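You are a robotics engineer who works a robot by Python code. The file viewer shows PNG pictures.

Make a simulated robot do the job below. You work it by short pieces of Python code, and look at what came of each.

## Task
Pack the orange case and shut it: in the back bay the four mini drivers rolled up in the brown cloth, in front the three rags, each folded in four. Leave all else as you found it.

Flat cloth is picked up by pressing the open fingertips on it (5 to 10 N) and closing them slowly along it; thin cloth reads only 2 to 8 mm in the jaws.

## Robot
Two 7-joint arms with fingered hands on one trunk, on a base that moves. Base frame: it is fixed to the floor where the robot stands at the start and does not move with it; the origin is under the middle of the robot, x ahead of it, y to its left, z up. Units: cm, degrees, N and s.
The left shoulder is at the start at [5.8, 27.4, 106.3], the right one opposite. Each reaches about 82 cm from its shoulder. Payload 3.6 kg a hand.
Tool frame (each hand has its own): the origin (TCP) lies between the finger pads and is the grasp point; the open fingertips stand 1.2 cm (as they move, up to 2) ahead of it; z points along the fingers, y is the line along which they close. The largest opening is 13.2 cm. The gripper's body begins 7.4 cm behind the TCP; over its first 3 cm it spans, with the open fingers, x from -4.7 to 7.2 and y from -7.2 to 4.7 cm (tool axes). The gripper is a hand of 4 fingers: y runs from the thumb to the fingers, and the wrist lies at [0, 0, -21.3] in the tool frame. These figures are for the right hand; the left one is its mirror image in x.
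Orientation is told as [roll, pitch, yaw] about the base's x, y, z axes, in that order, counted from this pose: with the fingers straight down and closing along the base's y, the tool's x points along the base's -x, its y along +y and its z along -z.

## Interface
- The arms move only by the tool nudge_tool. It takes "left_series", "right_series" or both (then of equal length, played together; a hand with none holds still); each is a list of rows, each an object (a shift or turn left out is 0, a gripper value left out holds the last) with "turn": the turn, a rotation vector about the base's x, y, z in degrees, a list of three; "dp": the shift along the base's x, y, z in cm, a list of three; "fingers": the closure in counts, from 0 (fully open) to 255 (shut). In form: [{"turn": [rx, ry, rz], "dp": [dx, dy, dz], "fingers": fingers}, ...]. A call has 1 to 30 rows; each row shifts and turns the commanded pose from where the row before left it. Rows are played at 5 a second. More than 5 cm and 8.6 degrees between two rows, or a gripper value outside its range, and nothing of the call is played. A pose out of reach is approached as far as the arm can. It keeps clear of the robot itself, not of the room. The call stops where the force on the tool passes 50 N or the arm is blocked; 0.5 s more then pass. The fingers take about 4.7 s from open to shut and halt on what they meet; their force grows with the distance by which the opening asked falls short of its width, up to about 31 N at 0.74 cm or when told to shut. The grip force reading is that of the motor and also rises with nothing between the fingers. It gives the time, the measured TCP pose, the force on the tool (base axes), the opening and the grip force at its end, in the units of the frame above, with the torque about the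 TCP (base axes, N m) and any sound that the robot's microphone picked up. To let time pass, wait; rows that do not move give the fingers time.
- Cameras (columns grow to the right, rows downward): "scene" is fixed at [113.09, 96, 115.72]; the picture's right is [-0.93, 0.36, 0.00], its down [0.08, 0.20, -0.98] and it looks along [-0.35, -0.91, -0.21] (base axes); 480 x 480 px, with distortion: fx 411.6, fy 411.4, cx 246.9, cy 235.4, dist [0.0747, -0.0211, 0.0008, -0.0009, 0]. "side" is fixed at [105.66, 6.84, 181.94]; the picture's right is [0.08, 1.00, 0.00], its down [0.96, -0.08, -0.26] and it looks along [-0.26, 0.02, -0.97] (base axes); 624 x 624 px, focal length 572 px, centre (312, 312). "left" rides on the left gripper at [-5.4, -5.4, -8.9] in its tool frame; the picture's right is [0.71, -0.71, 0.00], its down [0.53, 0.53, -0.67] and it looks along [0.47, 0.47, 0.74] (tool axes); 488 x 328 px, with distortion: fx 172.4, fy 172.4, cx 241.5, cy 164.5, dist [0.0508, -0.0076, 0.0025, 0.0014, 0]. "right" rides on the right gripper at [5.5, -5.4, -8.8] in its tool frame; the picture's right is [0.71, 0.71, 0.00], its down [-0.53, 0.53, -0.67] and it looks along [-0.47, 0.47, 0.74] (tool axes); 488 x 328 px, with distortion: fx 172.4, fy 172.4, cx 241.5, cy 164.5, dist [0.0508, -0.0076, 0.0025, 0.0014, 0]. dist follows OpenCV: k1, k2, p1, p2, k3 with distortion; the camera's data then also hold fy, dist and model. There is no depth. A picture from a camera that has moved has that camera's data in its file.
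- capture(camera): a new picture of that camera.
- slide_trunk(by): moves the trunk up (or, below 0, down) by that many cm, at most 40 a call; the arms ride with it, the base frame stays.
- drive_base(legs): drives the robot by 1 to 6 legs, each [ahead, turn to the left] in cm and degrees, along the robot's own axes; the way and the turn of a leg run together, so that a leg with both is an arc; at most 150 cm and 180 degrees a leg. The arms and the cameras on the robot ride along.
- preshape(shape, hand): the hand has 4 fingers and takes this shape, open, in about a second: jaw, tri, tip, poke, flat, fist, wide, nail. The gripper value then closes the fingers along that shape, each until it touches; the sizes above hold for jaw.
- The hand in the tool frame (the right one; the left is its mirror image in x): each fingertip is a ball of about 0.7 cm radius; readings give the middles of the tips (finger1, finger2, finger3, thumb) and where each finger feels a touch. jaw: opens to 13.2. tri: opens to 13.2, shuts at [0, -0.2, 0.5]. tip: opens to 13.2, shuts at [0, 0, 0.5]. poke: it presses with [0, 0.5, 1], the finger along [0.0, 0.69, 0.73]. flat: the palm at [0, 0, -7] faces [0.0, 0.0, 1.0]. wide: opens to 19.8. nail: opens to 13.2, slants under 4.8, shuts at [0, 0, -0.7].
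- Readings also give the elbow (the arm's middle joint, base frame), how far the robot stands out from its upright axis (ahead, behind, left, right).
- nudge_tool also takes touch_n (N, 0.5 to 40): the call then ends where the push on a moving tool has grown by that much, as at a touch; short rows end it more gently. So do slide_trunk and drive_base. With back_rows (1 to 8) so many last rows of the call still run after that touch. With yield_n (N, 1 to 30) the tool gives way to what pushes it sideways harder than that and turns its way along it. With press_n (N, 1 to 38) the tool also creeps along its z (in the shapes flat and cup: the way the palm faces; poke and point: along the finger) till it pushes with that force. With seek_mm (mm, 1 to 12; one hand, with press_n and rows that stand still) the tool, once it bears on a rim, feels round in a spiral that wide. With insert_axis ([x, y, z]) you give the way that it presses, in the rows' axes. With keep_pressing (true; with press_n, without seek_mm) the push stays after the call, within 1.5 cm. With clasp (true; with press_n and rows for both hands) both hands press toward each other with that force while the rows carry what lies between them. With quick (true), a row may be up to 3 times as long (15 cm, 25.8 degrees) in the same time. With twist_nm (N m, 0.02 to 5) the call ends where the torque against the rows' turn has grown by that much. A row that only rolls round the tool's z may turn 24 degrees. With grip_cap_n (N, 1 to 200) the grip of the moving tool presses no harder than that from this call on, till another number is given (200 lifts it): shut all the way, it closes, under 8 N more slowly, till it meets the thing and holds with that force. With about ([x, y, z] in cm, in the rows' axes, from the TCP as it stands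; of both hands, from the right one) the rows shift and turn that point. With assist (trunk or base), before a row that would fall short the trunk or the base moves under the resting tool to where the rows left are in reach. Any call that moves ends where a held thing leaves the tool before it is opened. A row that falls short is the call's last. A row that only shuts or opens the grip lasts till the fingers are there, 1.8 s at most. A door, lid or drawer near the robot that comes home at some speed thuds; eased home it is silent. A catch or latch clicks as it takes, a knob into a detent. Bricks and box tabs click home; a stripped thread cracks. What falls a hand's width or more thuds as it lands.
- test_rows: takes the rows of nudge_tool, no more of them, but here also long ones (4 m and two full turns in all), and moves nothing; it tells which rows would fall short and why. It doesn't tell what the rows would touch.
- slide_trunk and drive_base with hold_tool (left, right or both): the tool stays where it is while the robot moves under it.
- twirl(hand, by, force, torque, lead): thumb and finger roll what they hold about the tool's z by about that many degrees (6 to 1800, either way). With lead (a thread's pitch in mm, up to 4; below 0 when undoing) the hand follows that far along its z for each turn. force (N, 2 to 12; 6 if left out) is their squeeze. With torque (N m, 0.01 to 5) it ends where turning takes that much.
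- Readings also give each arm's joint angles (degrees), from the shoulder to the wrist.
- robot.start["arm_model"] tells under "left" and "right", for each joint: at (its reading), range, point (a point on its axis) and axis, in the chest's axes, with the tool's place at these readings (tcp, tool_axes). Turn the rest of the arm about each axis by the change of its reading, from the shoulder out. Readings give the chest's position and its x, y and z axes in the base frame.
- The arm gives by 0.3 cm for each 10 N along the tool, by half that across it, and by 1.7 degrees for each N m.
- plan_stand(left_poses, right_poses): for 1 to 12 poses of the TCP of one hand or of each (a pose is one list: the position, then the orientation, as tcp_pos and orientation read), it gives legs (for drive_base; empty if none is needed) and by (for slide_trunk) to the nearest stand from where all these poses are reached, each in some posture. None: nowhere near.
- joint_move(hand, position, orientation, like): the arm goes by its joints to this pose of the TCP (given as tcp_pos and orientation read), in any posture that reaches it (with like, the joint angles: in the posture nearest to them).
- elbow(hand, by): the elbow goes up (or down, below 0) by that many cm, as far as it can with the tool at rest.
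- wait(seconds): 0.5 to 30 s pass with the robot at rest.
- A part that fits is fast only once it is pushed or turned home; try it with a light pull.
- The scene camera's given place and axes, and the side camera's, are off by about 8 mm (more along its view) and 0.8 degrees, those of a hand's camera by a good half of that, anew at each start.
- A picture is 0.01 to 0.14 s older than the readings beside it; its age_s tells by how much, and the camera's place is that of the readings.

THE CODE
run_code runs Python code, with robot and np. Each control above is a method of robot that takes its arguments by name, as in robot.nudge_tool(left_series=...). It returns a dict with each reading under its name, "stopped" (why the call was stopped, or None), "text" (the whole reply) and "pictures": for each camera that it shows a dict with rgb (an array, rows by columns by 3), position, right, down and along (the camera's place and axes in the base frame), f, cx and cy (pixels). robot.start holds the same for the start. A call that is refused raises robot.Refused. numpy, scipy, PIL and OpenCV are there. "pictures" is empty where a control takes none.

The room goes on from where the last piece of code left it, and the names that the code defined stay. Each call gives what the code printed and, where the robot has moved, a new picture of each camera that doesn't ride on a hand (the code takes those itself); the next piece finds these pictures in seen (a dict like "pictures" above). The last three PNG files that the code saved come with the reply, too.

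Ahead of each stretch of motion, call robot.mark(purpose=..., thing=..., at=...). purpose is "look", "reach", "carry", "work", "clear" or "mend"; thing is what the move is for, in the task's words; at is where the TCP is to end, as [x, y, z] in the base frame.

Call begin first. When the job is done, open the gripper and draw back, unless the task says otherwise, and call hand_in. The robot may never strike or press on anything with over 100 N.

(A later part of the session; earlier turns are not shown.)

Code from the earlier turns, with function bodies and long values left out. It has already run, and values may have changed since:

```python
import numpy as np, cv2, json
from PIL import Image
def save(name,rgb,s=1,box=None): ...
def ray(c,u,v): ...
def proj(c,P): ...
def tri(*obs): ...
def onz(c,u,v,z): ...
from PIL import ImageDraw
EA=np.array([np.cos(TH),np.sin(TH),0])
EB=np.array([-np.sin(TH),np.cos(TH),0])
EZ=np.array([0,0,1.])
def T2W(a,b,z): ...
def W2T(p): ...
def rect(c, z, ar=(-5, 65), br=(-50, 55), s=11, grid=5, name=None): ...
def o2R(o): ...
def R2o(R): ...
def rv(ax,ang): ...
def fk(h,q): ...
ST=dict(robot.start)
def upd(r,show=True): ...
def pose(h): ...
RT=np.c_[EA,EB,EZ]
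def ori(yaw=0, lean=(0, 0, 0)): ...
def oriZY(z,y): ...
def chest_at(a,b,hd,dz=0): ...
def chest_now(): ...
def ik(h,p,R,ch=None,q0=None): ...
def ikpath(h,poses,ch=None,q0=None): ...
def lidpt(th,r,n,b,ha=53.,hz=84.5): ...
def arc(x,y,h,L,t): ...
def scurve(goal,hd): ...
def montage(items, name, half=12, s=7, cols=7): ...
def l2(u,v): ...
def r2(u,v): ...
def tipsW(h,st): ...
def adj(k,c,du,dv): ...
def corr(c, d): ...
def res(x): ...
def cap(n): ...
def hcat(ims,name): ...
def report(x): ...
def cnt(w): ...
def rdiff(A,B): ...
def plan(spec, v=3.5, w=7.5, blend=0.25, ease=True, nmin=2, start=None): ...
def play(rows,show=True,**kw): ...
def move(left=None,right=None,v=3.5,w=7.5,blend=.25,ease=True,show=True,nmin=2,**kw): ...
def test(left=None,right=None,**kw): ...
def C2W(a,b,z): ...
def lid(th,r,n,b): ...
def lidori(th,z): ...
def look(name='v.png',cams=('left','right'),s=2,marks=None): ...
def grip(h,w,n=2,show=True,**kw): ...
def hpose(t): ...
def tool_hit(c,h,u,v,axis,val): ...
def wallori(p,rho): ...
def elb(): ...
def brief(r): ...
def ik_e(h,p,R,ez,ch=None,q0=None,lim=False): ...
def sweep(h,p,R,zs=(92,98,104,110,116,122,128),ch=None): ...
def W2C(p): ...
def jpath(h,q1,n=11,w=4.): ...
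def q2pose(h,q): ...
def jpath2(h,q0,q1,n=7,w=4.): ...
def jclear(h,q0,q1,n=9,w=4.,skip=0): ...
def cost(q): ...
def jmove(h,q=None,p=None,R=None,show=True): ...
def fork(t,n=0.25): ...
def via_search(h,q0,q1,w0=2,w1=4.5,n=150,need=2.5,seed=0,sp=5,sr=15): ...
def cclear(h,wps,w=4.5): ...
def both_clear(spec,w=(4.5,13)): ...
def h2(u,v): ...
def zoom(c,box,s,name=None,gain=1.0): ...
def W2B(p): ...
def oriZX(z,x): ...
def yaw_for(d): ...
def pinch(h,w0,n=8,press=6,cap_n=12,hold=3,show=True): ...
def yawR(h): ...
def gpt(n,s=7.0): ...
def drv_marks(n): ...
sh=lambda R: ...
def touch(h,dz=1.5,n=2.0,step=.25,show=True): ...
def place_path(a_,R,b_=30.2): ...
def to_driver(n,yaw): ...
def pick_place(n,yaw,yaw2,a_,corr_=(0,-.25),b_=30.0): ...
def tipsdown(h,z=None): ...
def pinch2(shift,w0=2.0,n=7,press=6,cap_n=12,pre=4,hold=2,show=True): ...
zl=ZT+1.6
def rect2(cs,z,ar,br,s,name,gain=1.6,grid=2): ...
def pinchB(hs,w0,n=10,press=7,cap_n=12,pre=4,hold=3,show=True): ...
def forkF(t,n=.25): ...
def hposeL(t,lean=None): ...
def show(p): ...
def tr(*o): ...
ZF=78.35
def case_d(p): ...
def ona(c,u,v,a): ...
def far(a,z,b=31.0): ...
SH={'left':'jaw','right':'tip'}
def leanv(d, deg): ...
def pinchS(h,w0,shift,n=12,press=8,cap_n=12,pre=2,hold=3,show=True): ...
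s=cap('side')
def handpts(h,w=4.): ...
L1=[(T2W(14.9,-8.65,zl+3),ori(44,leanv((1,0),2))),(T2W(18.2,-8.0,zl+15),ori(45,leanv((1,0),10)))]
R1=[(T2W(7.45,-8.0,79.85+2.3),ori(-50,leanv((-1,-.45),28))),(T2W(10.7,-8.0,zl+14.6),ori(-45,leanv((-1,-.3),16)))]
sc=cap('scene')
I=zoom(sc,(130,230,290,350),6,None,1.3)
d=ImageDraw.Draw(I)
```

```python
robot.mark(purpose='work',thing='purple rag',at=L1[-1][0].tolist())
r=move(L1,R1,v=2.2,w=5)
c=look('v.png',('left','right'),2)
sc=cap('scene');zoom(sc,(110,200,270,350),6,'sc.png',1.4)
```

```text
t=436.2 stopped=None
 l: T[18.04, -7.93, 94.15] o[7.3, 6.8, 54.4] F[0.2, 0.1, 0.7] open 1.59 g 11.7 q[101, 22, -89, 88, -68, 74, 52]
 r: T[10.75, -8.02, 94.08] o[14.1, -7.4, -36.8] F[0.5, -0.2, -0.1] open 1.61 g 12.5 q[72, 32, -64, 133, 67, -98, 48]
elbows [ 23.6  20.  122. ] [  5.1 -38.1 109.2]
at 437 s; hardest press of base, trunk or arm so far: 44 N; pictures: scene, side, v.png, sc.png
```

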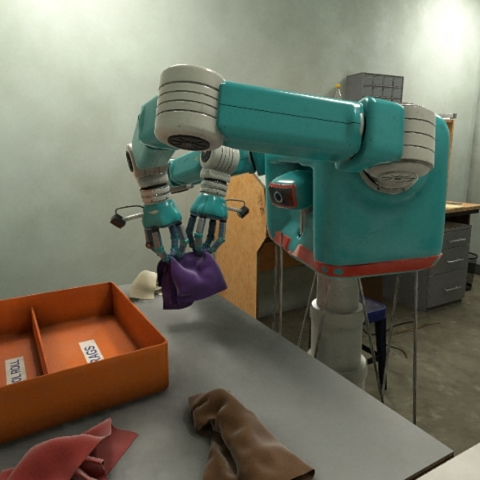

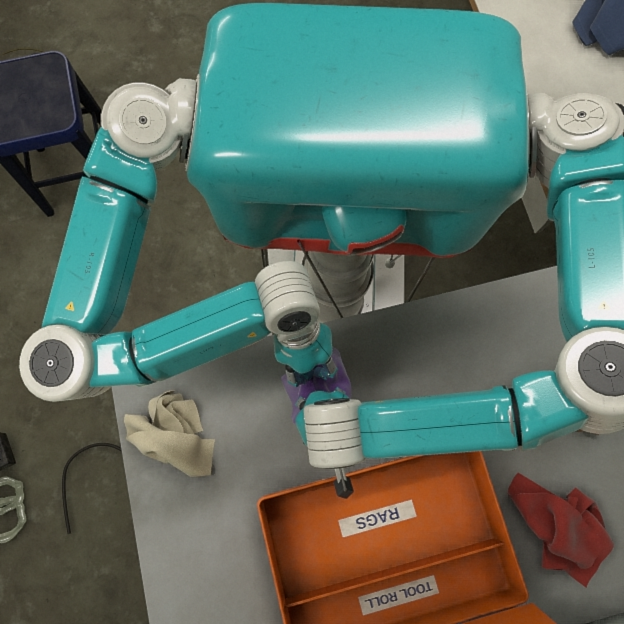

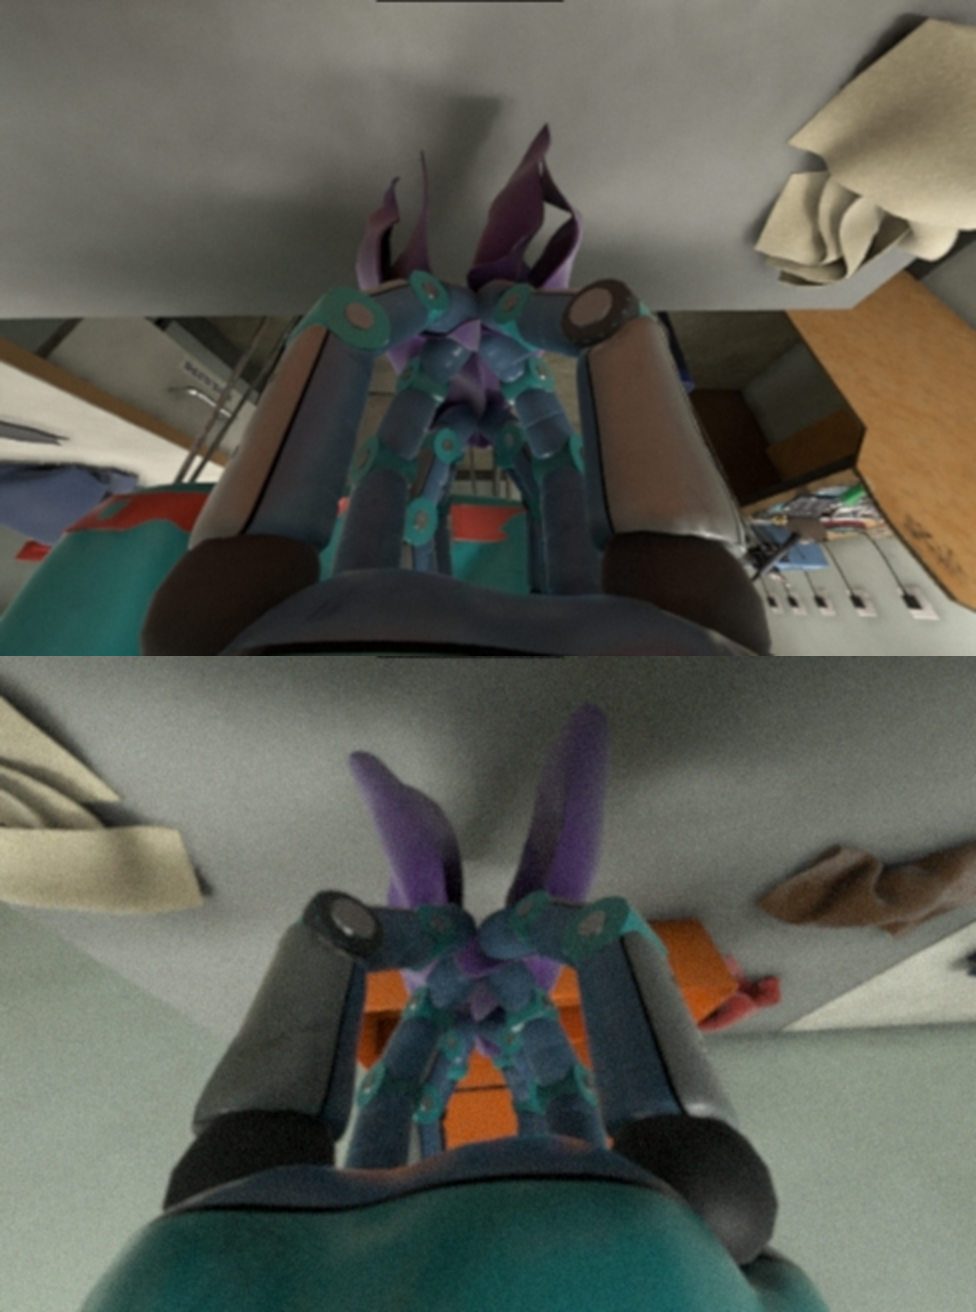

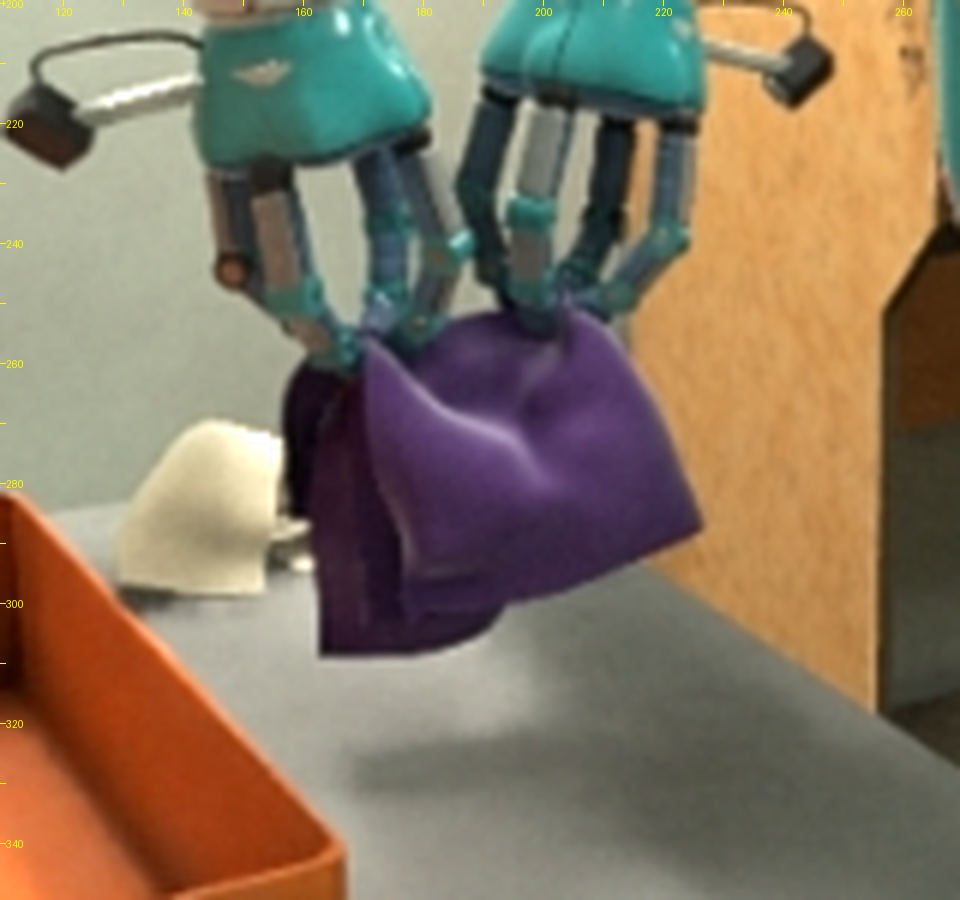

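```python
cl=cap('left');zoom(cl,(160,40,320,170),7,'v.png',2.2)
cr=cap('right');zoom(cr,(160,10,320,150),6,'v2.png',1.6)
sc=cap('scene')
print(W2T(tr((cl,273,62),(sc,163,308))), W2T(tr((cr,297,25),(sc,226,287))),W2T(tr((cl,198,89),(sc,177,302))),W2T(tr((cl,211,76),(sc,170,303))))
```

```text
[ 19.02676144 -11.35906156  80.98959857] [ 6.79668371 -3.5763179  86.07785252] [18.31012318 -3.74744092 84.84714073] [19.3438115  -5.12582537 84.37914119]
at 437 s; hardest press of base, trunk or arm so far: 44 N; pictures: v.png, v2.png
```

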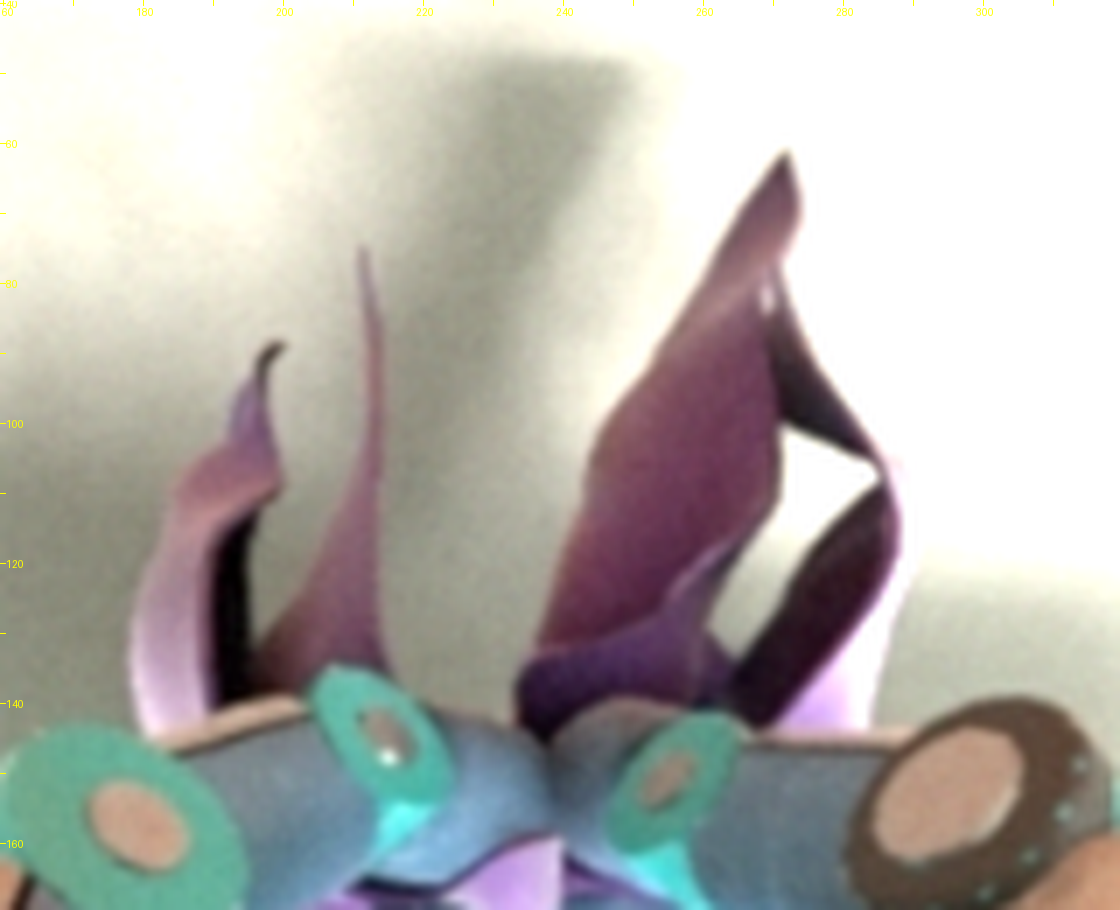

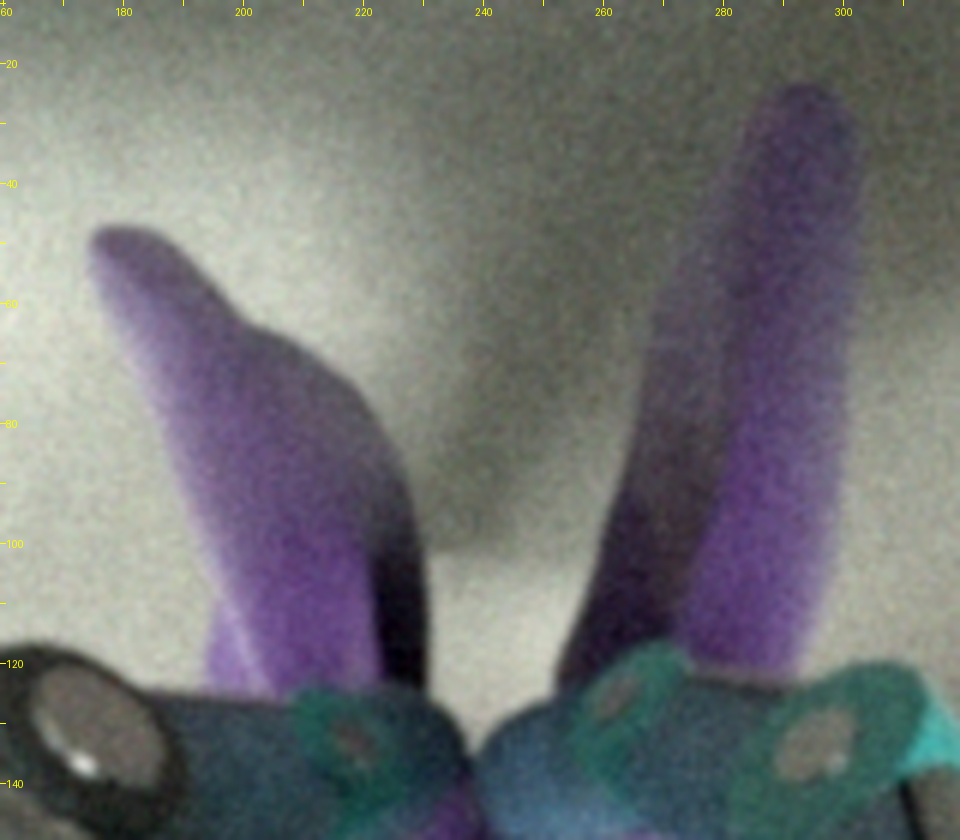

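```python
s=cap('side')
zoom(sc,(150,240,235,320),11,'sc.png',2.6)
for nm,o in [('R inner open',((cl,272,62),(sc,163,308))),('L crease',((cr,295,25),(sc,226,287))),('L outer open',((cl,200,89),(sc,177,302))),('L inner open',((cl,211,75),(sc,170,303))),('R crease',((cr,177,48),(sc,192,301)))]:
    p=tr(*o);print(nm,W2T(p).round(1),[(proj(c_,p)[0]-[u,v]).round(1) for c_,u,v in o])
zoom(s,(260,330,380,440),8,'s.png',1.8)
```

```text
R inner open [ 19.1 -11.2  81. ] [array([ 0. , -0.1]), array([ 0., -0.])]
L crease [ 6.8 -3.7 86. ] [array([-1.2,  1.9]), array([0.5, 0.1])]
L outer open [18.3 -3.9 84.8] [array([ 0. , -1.2]), array([ 0.4, -0.3])]
L inner open [19.4 -5.1 84.4] [array([ 0.1, -1.1]), array([ 0.4, -0.2])]
R crease [ 10.8 -13.8  80.1] [array([-0.8,  2.7]), array([1. , 0.5])]
at 437 s; hardest press of base, trunk or arm so far: 44 N; pictures: sc.png, s.png
```

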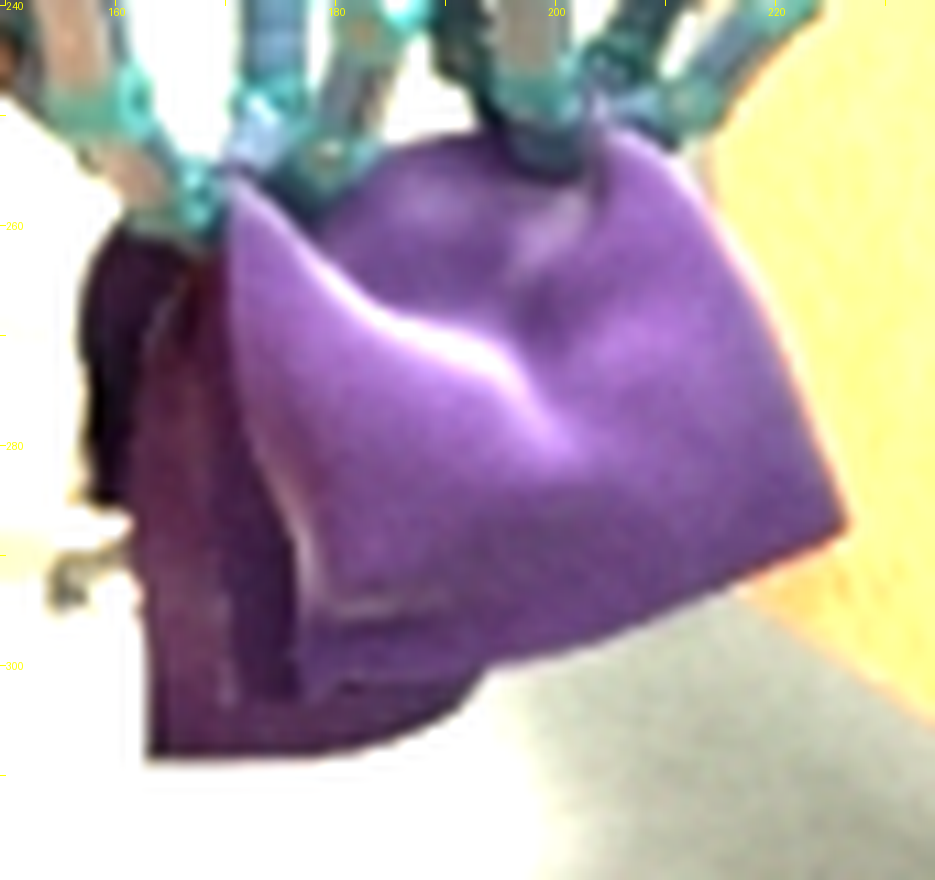

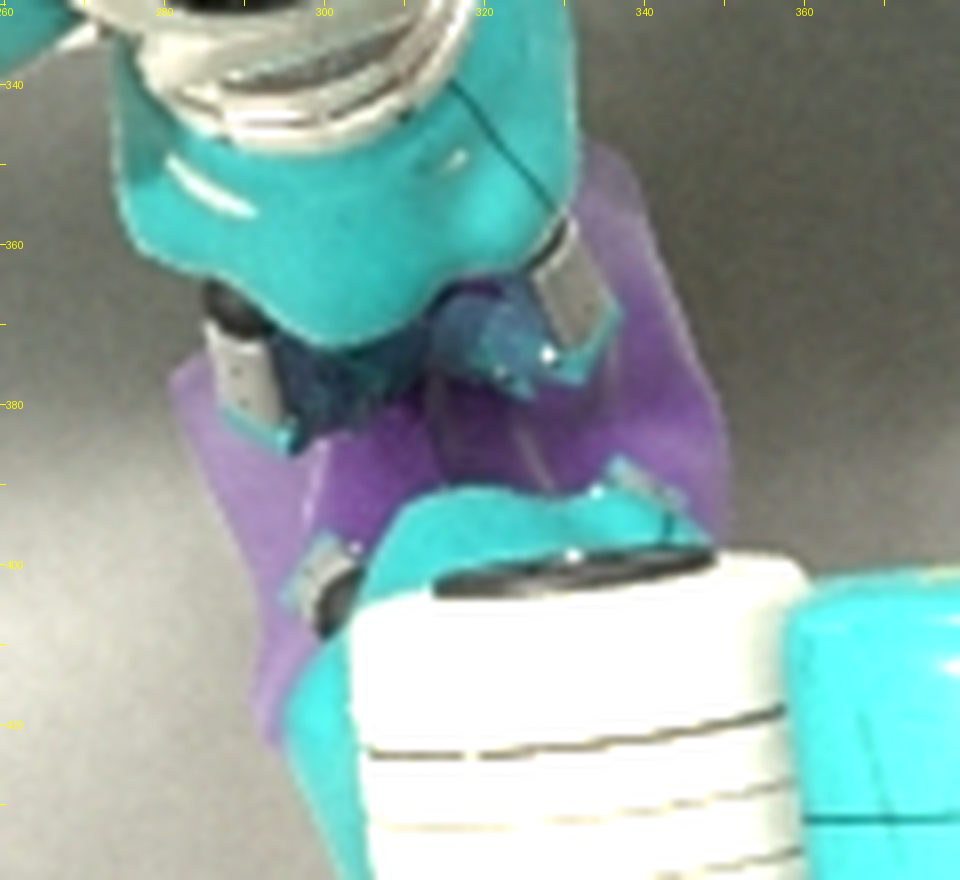

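```python
print(W2T(tr((cr,177,48),(s,281,377))).round(1),W2T(tr((cr,295,25),(s,334,347))).round(1))
def pair(cW,ang,sp,out=11,fw=0,dzl=.45):
    # two jaw hands on a line through cW; ang: direction (table frame) from the right to the left hand; fw: wrists toward me
    u=np.array([np.cos(np.radians(ang)),np.sin(np.radians(ang))]);d=RT@np.r_[u,0]
    n=np.array([-u[1],u[0]])
    def lv(s):
        v=s*u*out+n*fw;return leanv(v,np.linalg.norm(v))
    return (cW+d*sp/2+EZ*dzl/2,ori(ang-45+90,lv(1))),(cW-d*sp/2-EZ*dzl/2,ori(ang-45,lv(-1)))
def pairs(lst):
    P=[pair(*a) for a in lst];return [p[0] for p in P],[p[1] for p in P]
BC=-7.3
L2,R2=pairs([(T2W(17.5,-8.3,97.5),30,7.8,12,0),(T2W(22,-9.2,100.5),62,8.1,11,0),(C2W(-1.2,BC,100.8),91,8.3,11,0)])
both_clear({'left':L2,'right':R2},(1.6,1.6));test(L2,R2)
hz=ZF+1.2+.2   # TCP height with the tips on the floor
L3,R3=pairs([(C2W(-1.2,BC,hz+12),91,8.3,11,0),(C2W(2,BC,hz+11.4),91,8.3,11,0),(C2W(6,BC,hz+10),91,8.3,11,2),(C2W(9.5,BC,hz+7),91,8.3,11,6),(C2W(11.5,BC,hz+3.5),91,8.3,10,10),(C2W(12,BC,hz+1.0),91,8.3,10,12)])
both_clear({'left':L2+L3,'right':R2+R3},(3.2,3.2));test(L2+L3,R2+R3)
```

```text
[  9.2 -13.   83. ] [ 6.8 -3.2 85.4]
min hands, caseL, caseR, tableL, tableR [ 1.5 10.3 12.8 15.1 14.9]
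15 rows: every row is in reach
left fingertips at the last pose, as now bent (base frame): [[105.3, 13.2, 100.7], [105.3, 11.9, 100.9], [106.7, 12.3, 100.9], [106.4, 13.5, 100.6]]
right fingertips at the last pose, as now bent (base frame): [[106.9, 4.0, 100.2], [106.6, 5.3, 100.4], [107.9, 5.4, 100.5], [108.3, 4.1, 100.0]]
min hands, caseL, caseR, tableL, tableR [1.2 0.8 0.4 1.3 0.9]
23 rows: every row is in reach
left fingertips at the last pose, as now bent (base frame): [[118.4, 15.6, 80.6], [118.4, 14.2, 80.7], [119.7, 14.6, 81.0], [119.5, 15.8, 80.7]]
right fingertips at the last pose, as now bent (base frame): [[119.9, 6.3, 80.0], [119.6, 7.6, 80.2], [120.9, 7.7, 80.5], [121.3, 6.4, 80.1]]
at 437 s; hardest press of base, trunk or arm so far: 44 N; pictures: scene, side
```

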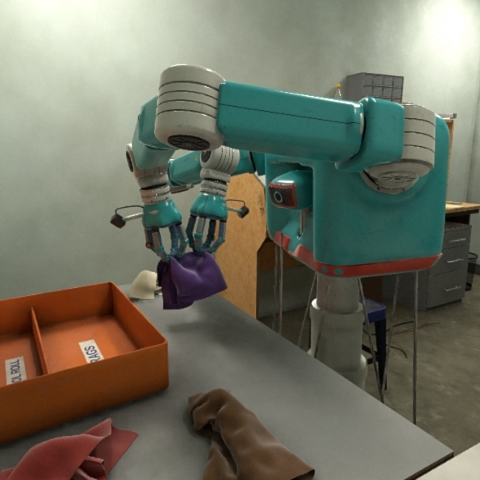

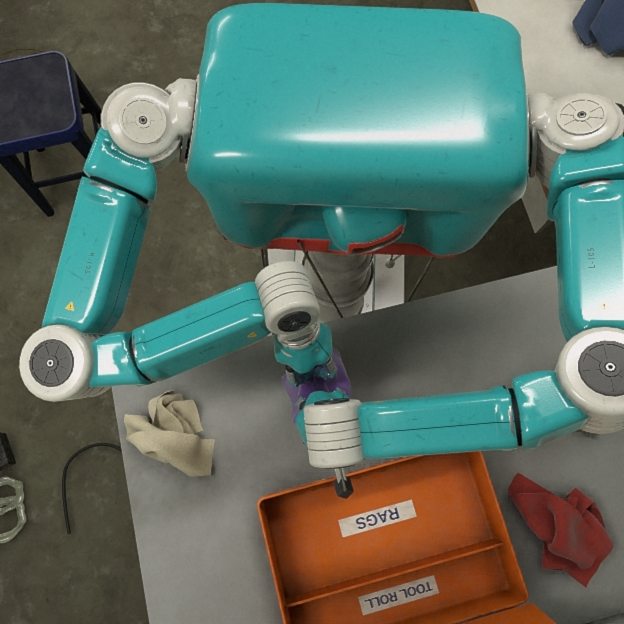

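```python
BC=-6.3
L2,R2=pairs([(T2W(17.5,-8.3,97.5),30,7.8,12,0),(T2W(22,-8.7,100.5),62,8.1,11,0),(C2W(-1.2,BC,100.8),91,8.3,11,0)])
robot.mark(purpose='carry',thing='purple rag',at=L2[-1][0].tolist())
r=move(L2,R2,v=3,w=7.5)
cl=cap('left');cr=cap('right');sc=cap('scene')
I1=zoom(cl,(140,20,340,170),5,None,1.6);I2=zoom(cr,(140,0,340,150),5,None,1.6)
M=Image.new('RGB',(1000,1500));M.paste(I1,(0,0));M.paste(I2,(0,750));M.save('v.png')
zoom(sc,(60,170,220,330),6,'sc.png',1.6)
```

```text
t=440.6 stopped=None
 l: T[26.38, -5.02, 101.06] o[7.9, 8.0, 145.8] F[0.5, -2.9, 1.0] open 1.54 g 12.4 q[113, 38, -98, 95, -65, 60, 135]
 r: T[26.46, -13.18, 100.54] o[7.9, -8.0, 54.7] F[-0.3, 2.7, -0.1] open 1.61 g 11.9 q[83, 33, -57, 85, 92, -94, -84]
elbows [ 22.7  26.9 130.1] [  6.5 -37.3 115.3]
at 441 s; hardest press of base, trunk or arm so far: 44 N; pictures: scene, side, v.png, sc.png
```

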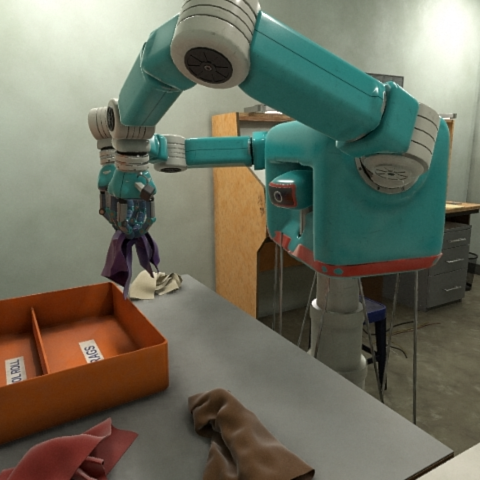

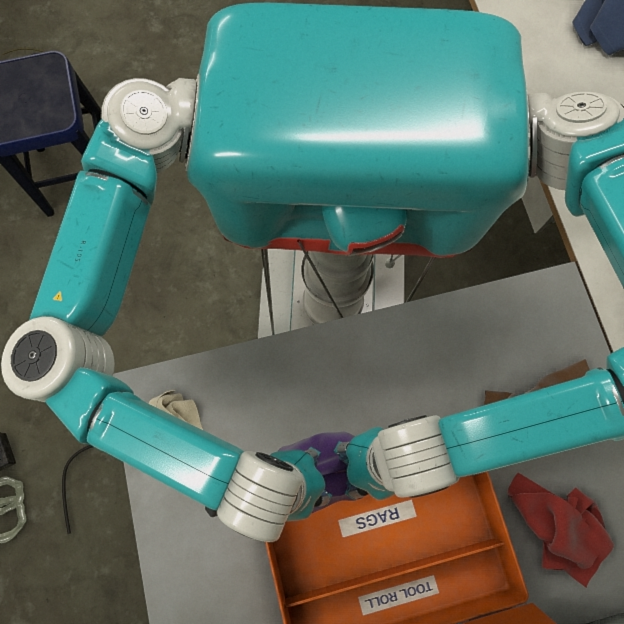

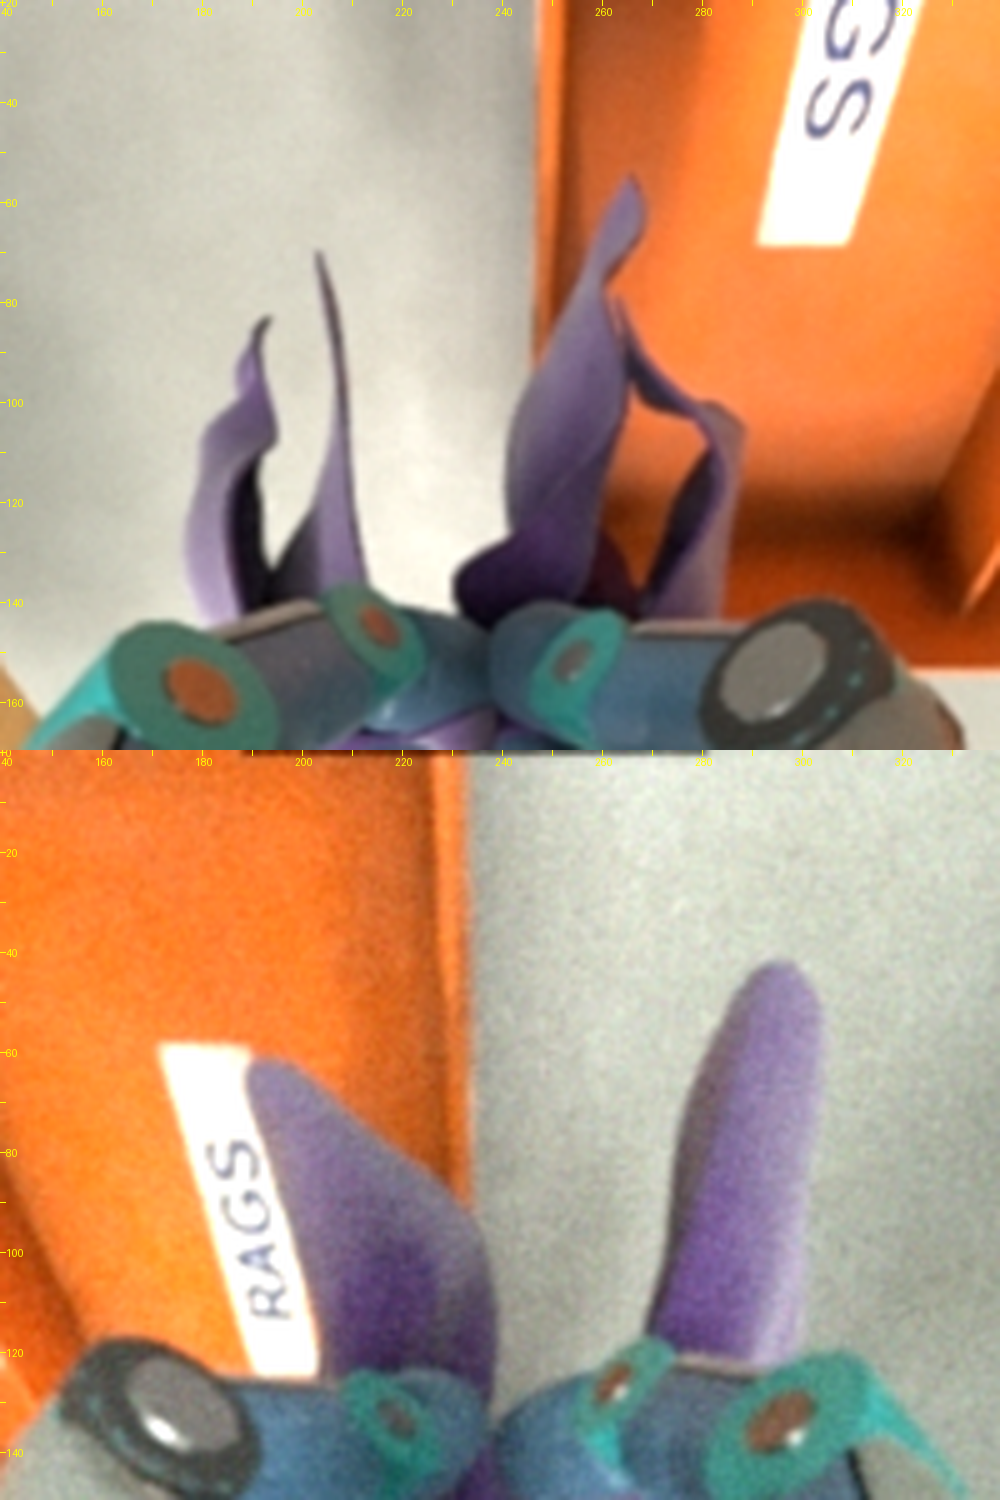

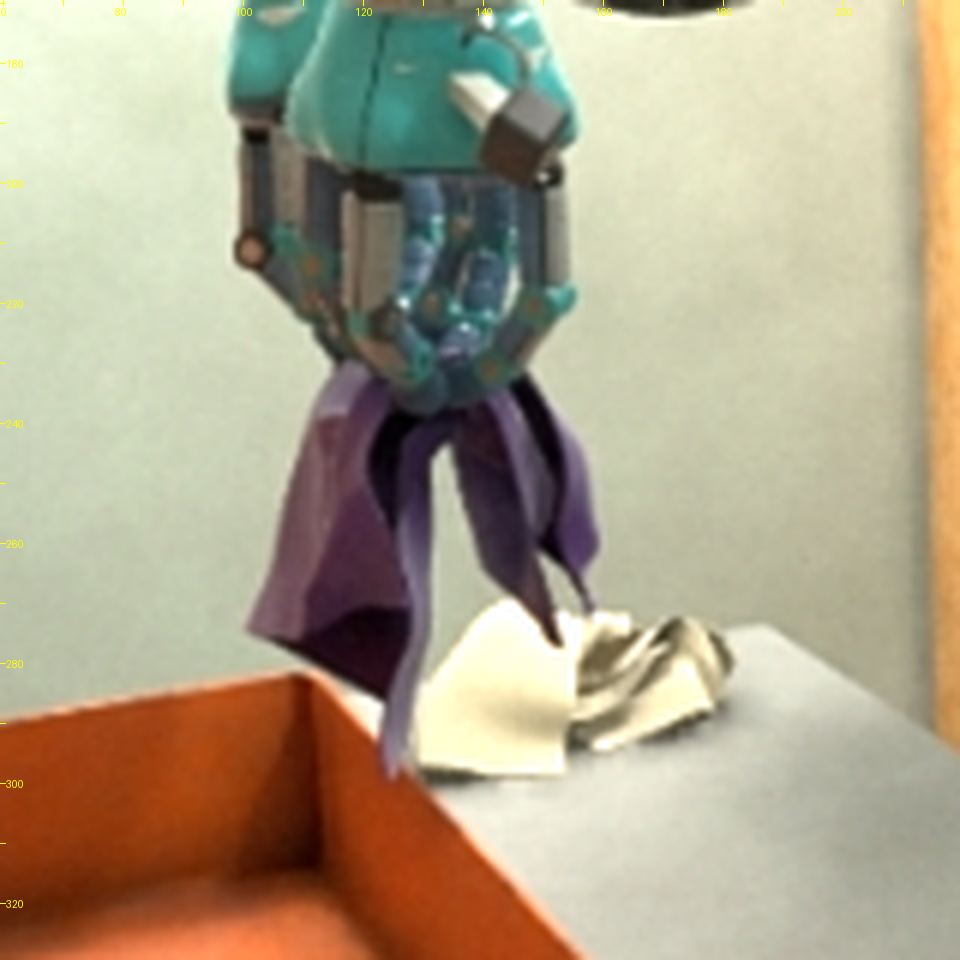

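```python
robot.mark(purpose='work',thing='purple rag',at=pose('left')[0].tolist())
def shake(seq,d,pull=0.,**kw):
    L=[{'dp':(d*x-(EB*pull/2 if k==0 else 0)).tolist()} for k,x in enumerate(seq)]
    R=[{'dp':(d*x+(EB*pull/2 if k==0 else 0)).tolist()} for k,x in enumerate(seq)]
    return upd(robot.nudge_tool(left_series=L,right_series=R,**kw))
r=shake([-2.5,4.9,-4.9,4.9,-2.4,0],EA,pull=.35)
def see3(box=(60,170,220,330)):
    global cl,cr,sc
    cl=cap('left');cr=cap('right');sc=cap('scene')
    I1=zoom(cl,(140,20,340,170),5,None,1.6);I2=zoom(cr,(140,0,340,150),5,None,1.6)
    M=Image.new('RGB',(1000,1500));M.paste(I1,(0,0));M.paste(I2,(0,750));M.save('v.png')
    zoom(sc,box,6,'sc.png',1.6)
see3()
```

```text
t=443.2 stopped=None
 l: T[26.41, -5.14, 100.95] o[7.9, 8.0, 145.6] F[0.4, -0.1, 0.8] open 1.54 g 11.6 q[113, 38, -98, 95, -65, 61, 134]
 r: T[26.63, -13.1, 100.5] o[7.9, -7.8, 54.4] F[-0.1, 0.4, 0.1] open 1.61 g 12.0 q[84, 33, -58, 85, 93, -94, -84]
elbows [ 22.8  26.7 129.8] [  6.6 -37.2 115.5]
at 445 s; hardest press of base, trunk or arm so far: 44 N; pictures: scene, side, v.png, sc.png
```

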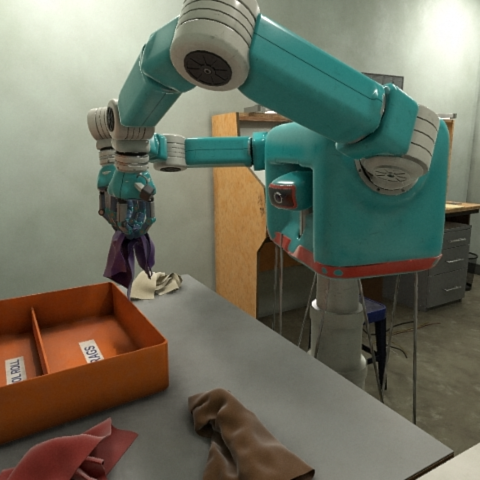

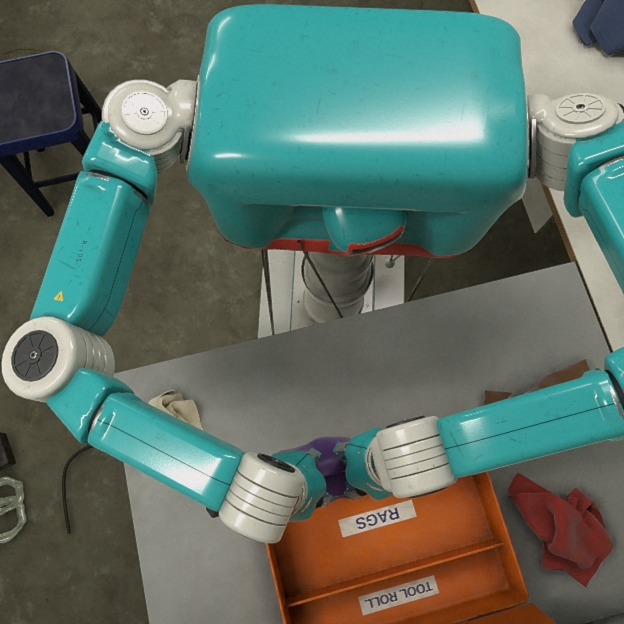

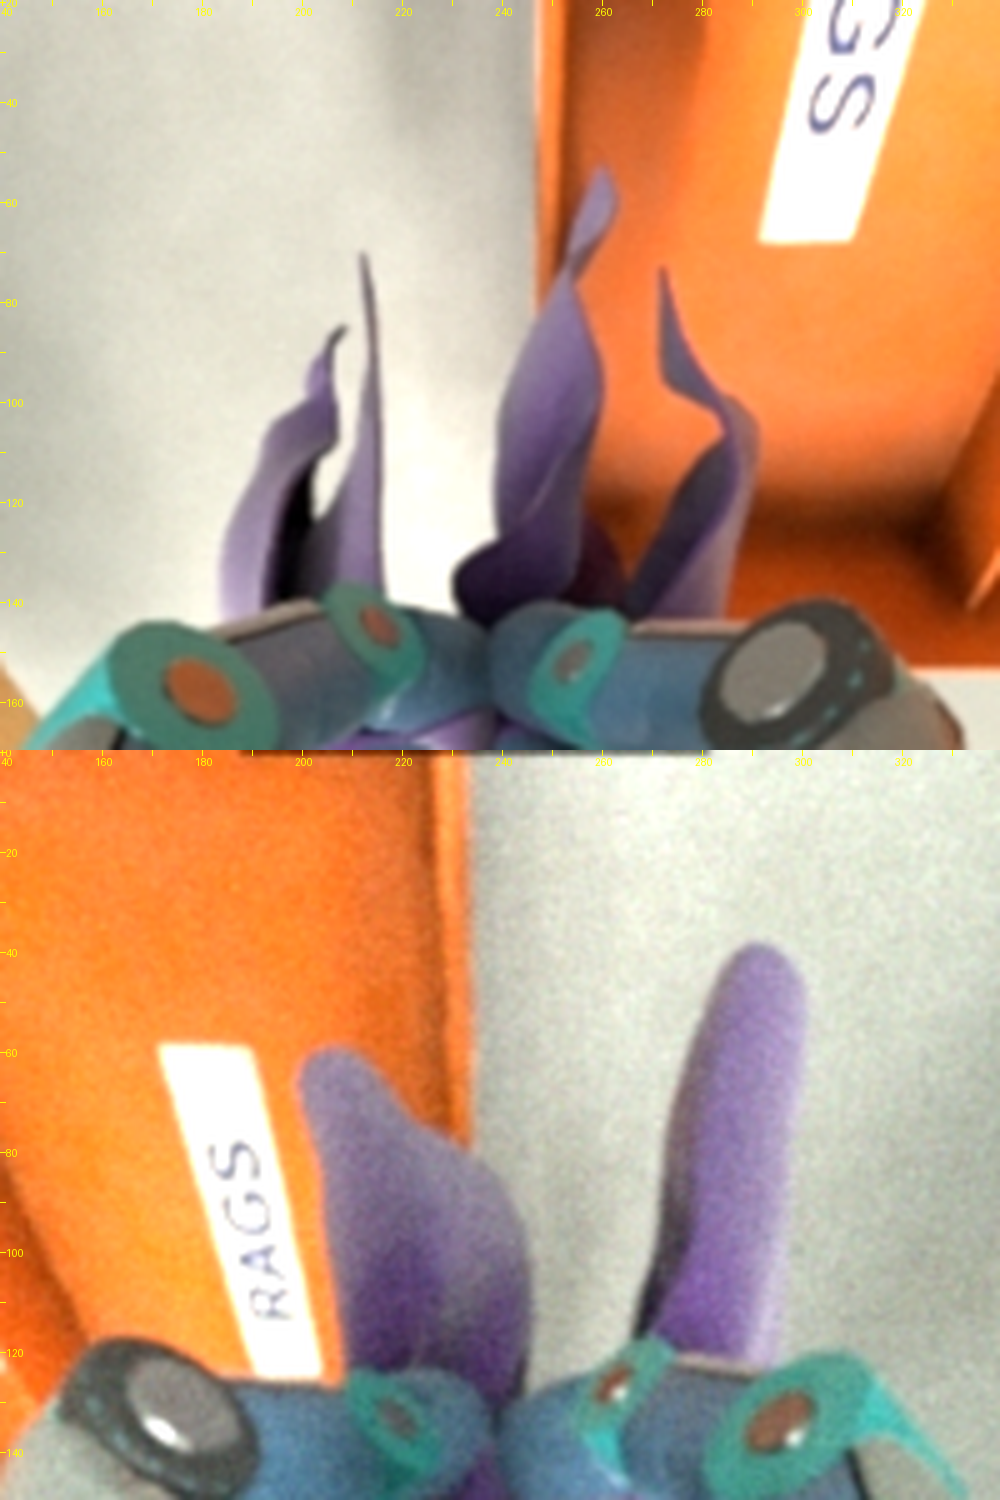

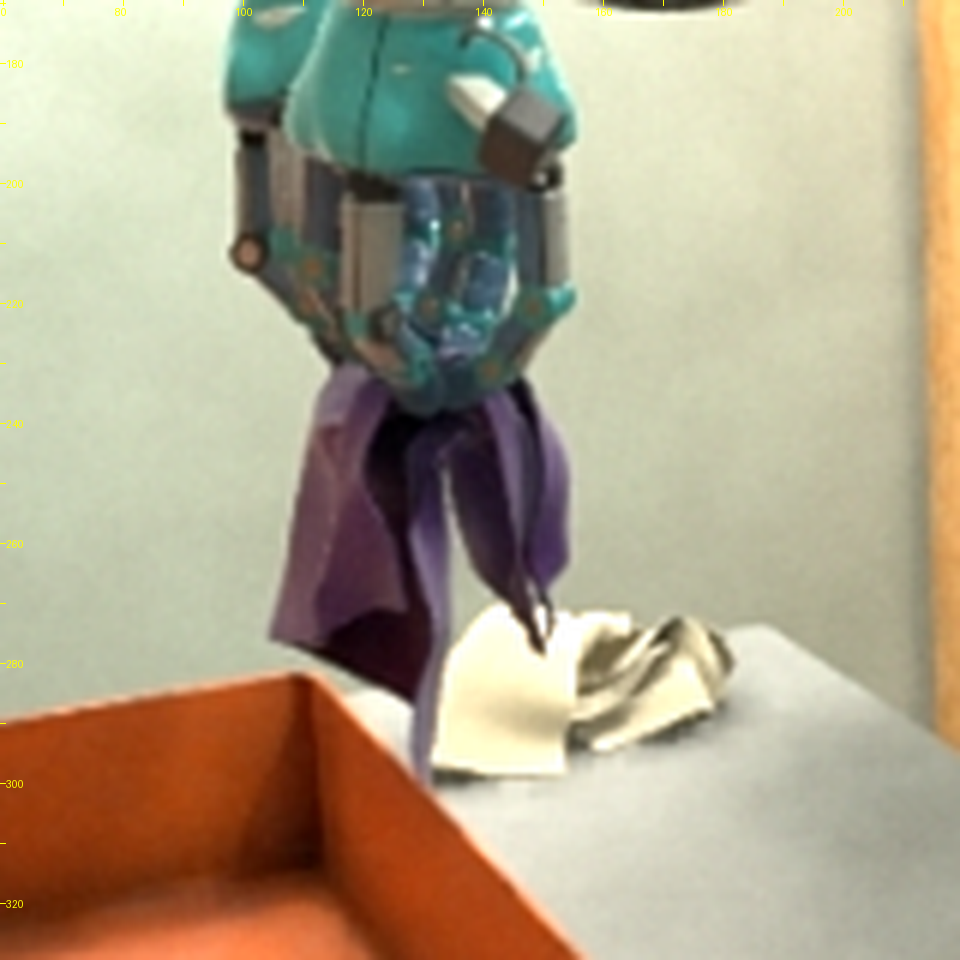

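```python
for nm,o in [('R inner open',((cl,260,53),(sc,130,300))),('R outer open',((cl,272,73),(sc,127,271))),('R outer mid',((cl,290,103),(sc,112,277))),('R crease',((cr,203,59),(sc,105,276))),('L outer open',((cl,208,85),(sc,151,275))),('L inner open',((cl,212,70),(sc,150,278))),('L crease',((cr,290,39),(sc,143,268)))]:
    p=tr(*o);print(nm,W2C(p).round(1),[(proj(c_,p)[0]-[u,v]).round(1) for c_,u,v in o])
for h in('left','right'):print(h,W2C(pose(h)[0]).round(2))
zoom(sc,(95,215,165,310),12,'sc.png',2.4)
```

```text
R inner open [ 0.8 -0.8 87.3] [array([-2.1, -1. ]), array([-1.3, -0.1])]
R outer open [ 1.3  0.1 93.5] [array([-2.8, -1.4]), array([-1.3, -0.3])]
R outer mid [ 3.6 -3.4 91.9] [array([-4.5, -2.9]), array([-2.7, -1.1])]
R crease [  2.7 -11.6  89.6] [array([-0.8, -0.1]), array([0.4, 0. ])]
L outer open [-4.2 -2.2 91.1] [array([0., 0.]), array([0., 0.])]
L inner open [-3.6 -0.9 91. ] [array([0.4, 0.1]), array([ 0.2, -0. ])]
L crease [ -5.6 -13.1  89.6] [array([2.7, 1. ]), array([-1.1,  0.4])]
left [ -1.08  -2.37 100.95]
right [ -1.   -10.33 100.5 ]
at 445 s; hardest press of base, trunk or arm so far: 44 N; pictures: sc.png
```

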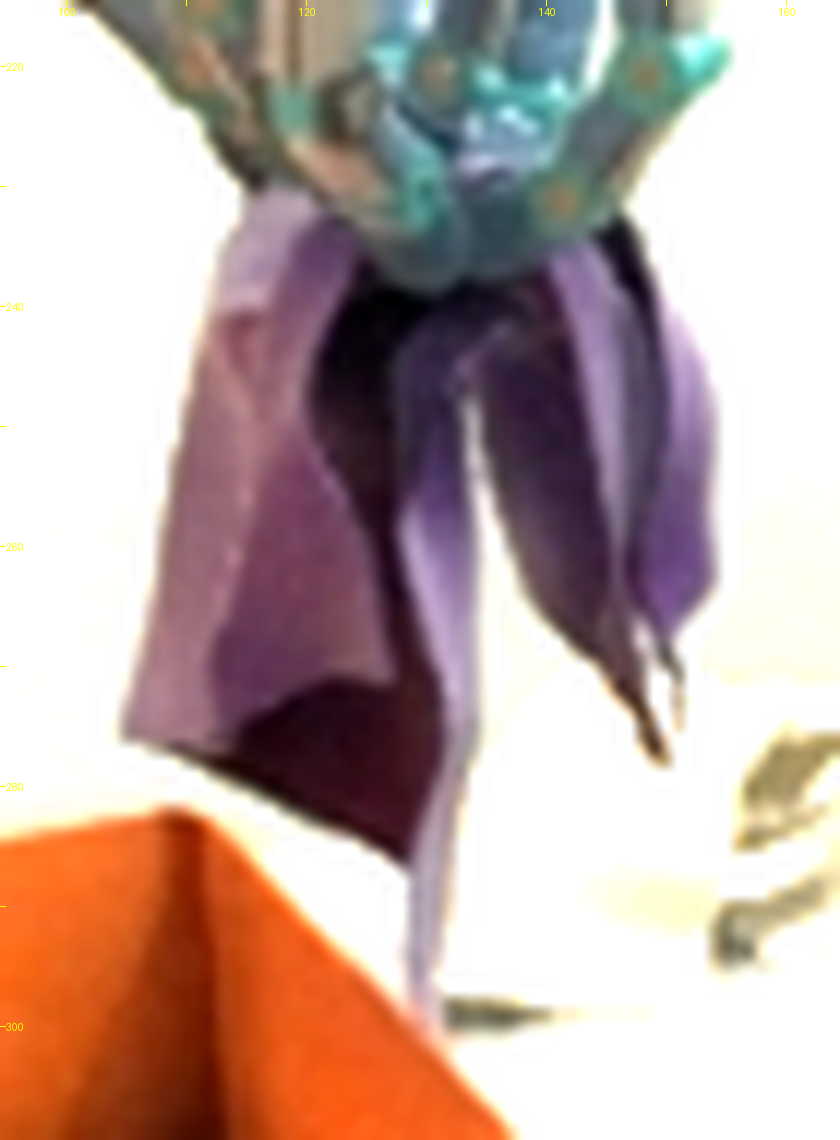

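```python
BC=-6.0;SP=7.95
path=[(-6.5,16,0),(-5.5,12.5,0),(0,10.6,0),(4.6,8.2,2),(8,5.4,8),(11,3.8,15)]
L3,R3=pairs([(C2W(a,BC,hz+h),91,SP,10,f) for a,h,f in path])
L4,R4=pairs([(C2W(a,BC,hz+h),91,SP,10,f) for a,h,f in [(13.2,2.4,20),(13.4,1.2,21)]])
both_clear({'left':L3,'right':R3},(1.6,1.6))
both_clear({'left':L3+L4,'right':R3+R4},(3.0,3.0));test(L3+L4,R3+R4)
for h,(p,R) in(('left',L4[-1]),('right',R4[-1])):
    print(h,[round(case_d(p+R@q[:3])-q[3],1) for q in handpts(h,3.0)])
```

```text
min hands, caseL, caseR, tableL, tableR [1.8 1.7 1.4 4.3 3.8]
min hands, caseL, caseR, tableL, tableR [1.4 0.4 0.4 1.3 0.9]
12 rows: every row is in reach
left fingertips at the last pose, as now bent (base frame): [[119.5, 16.9, 80.8], [119.5, 15.7, 80.8], [120.7, 16.0, 81.4], [120.5, 17.2, 81.2]]
right fingertips at the last pose, as now bent (base frame): [[120.9, 8.0, 80.2], [120.5, 9.4, 80.3], [121.8, 9.4, 80.9], [122.3, 8.1, 80.6]]
left [np.float64(1.4), np.float64(0.5), np.float64(4.2), np.float64(0.7), np.float64(0.5), np.float64(0.8), np.float64(1.5), np.float64(3.3), np.float64(3.8), np.float64(6.0), np.float64(8.4), np.float64(7.2), np.float64(9.9)]
right [np.float64(0.9), np.float64(0.5), np.float64(3.8), np.float64(0.4), np.float64(0.4), np.float64(0.5), np.float64(2.9), np.float64(1.2), np.float64(2.2), np.float64(0.5), np.float64(2.5), np.float64(5.4), np.float64(9.1)]
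at 447 s; hardest press of base, trunk or arm so far: 44 N; pictures: scene, side
```

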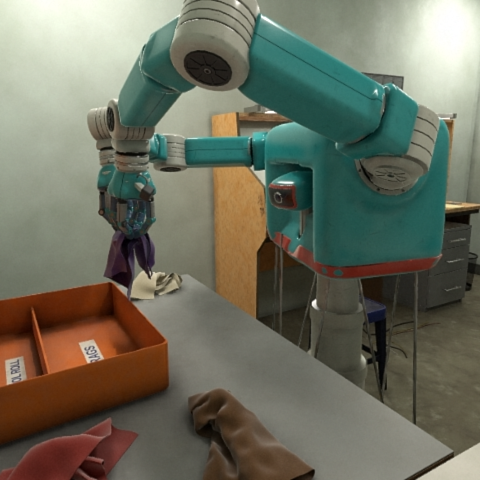

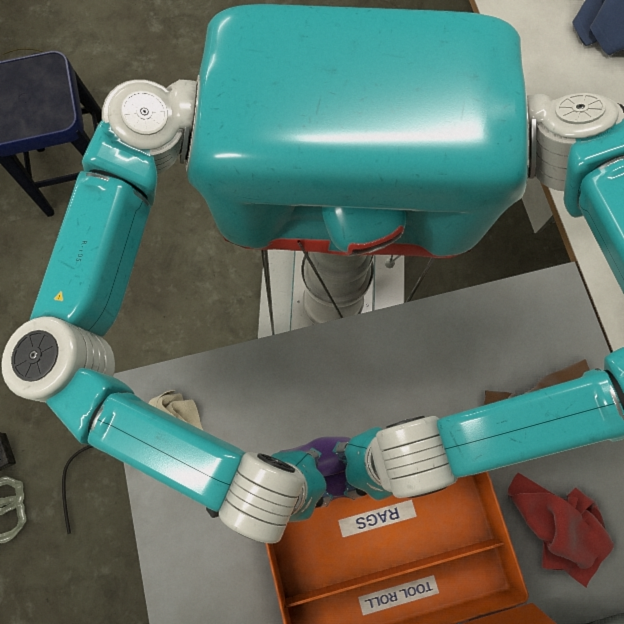

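```python
path=[(-4.5,20.3,0),(-6.8,16.5,0),(-5.2,13.5,0),(0,11.2,0),(4.6,8.2,2),(8,5.4,8),(10.5,4.0,14)]
L3,R3=pairs([(C2W(a,BC,hz+h),91,SP,10,f) for a,h,f in path])
robot.mark(purpose='carry',thing='purple rag',at=L4[-1][0].tolist())
r=move(L3,R3,v=1.8,w=5)
c=look('v.png',('left','right'),2)
sc=cap('scene');zoom(sc,(20,230,180,390),6,'sc.png',1.6)
```

```text
t=452.2 stopped=None
 l: T[37.87, -4.54, 84.07] o[-3.1, 16.9, 145.0] F[0.3, -0.3, 0.6] open 1.54 g 11.6 q[98, 25, -112, 76, -86, 44, 135]
 r: T[37.91, -12.49, 83.55] o[-3.0, -17.0, 55.7] F[0.2, 0.4, 0.1] open 1.61 g 12.6 q[74, 17, -66, 56, 73, -68, -101]
elbows [ 24.5  22.2 120. ] [  7.8 -30.5 107.4]
at 452 s; hardest press of base, trunk or arm so far: 44 N; pictures: scene, side, v.png, sc.png
```

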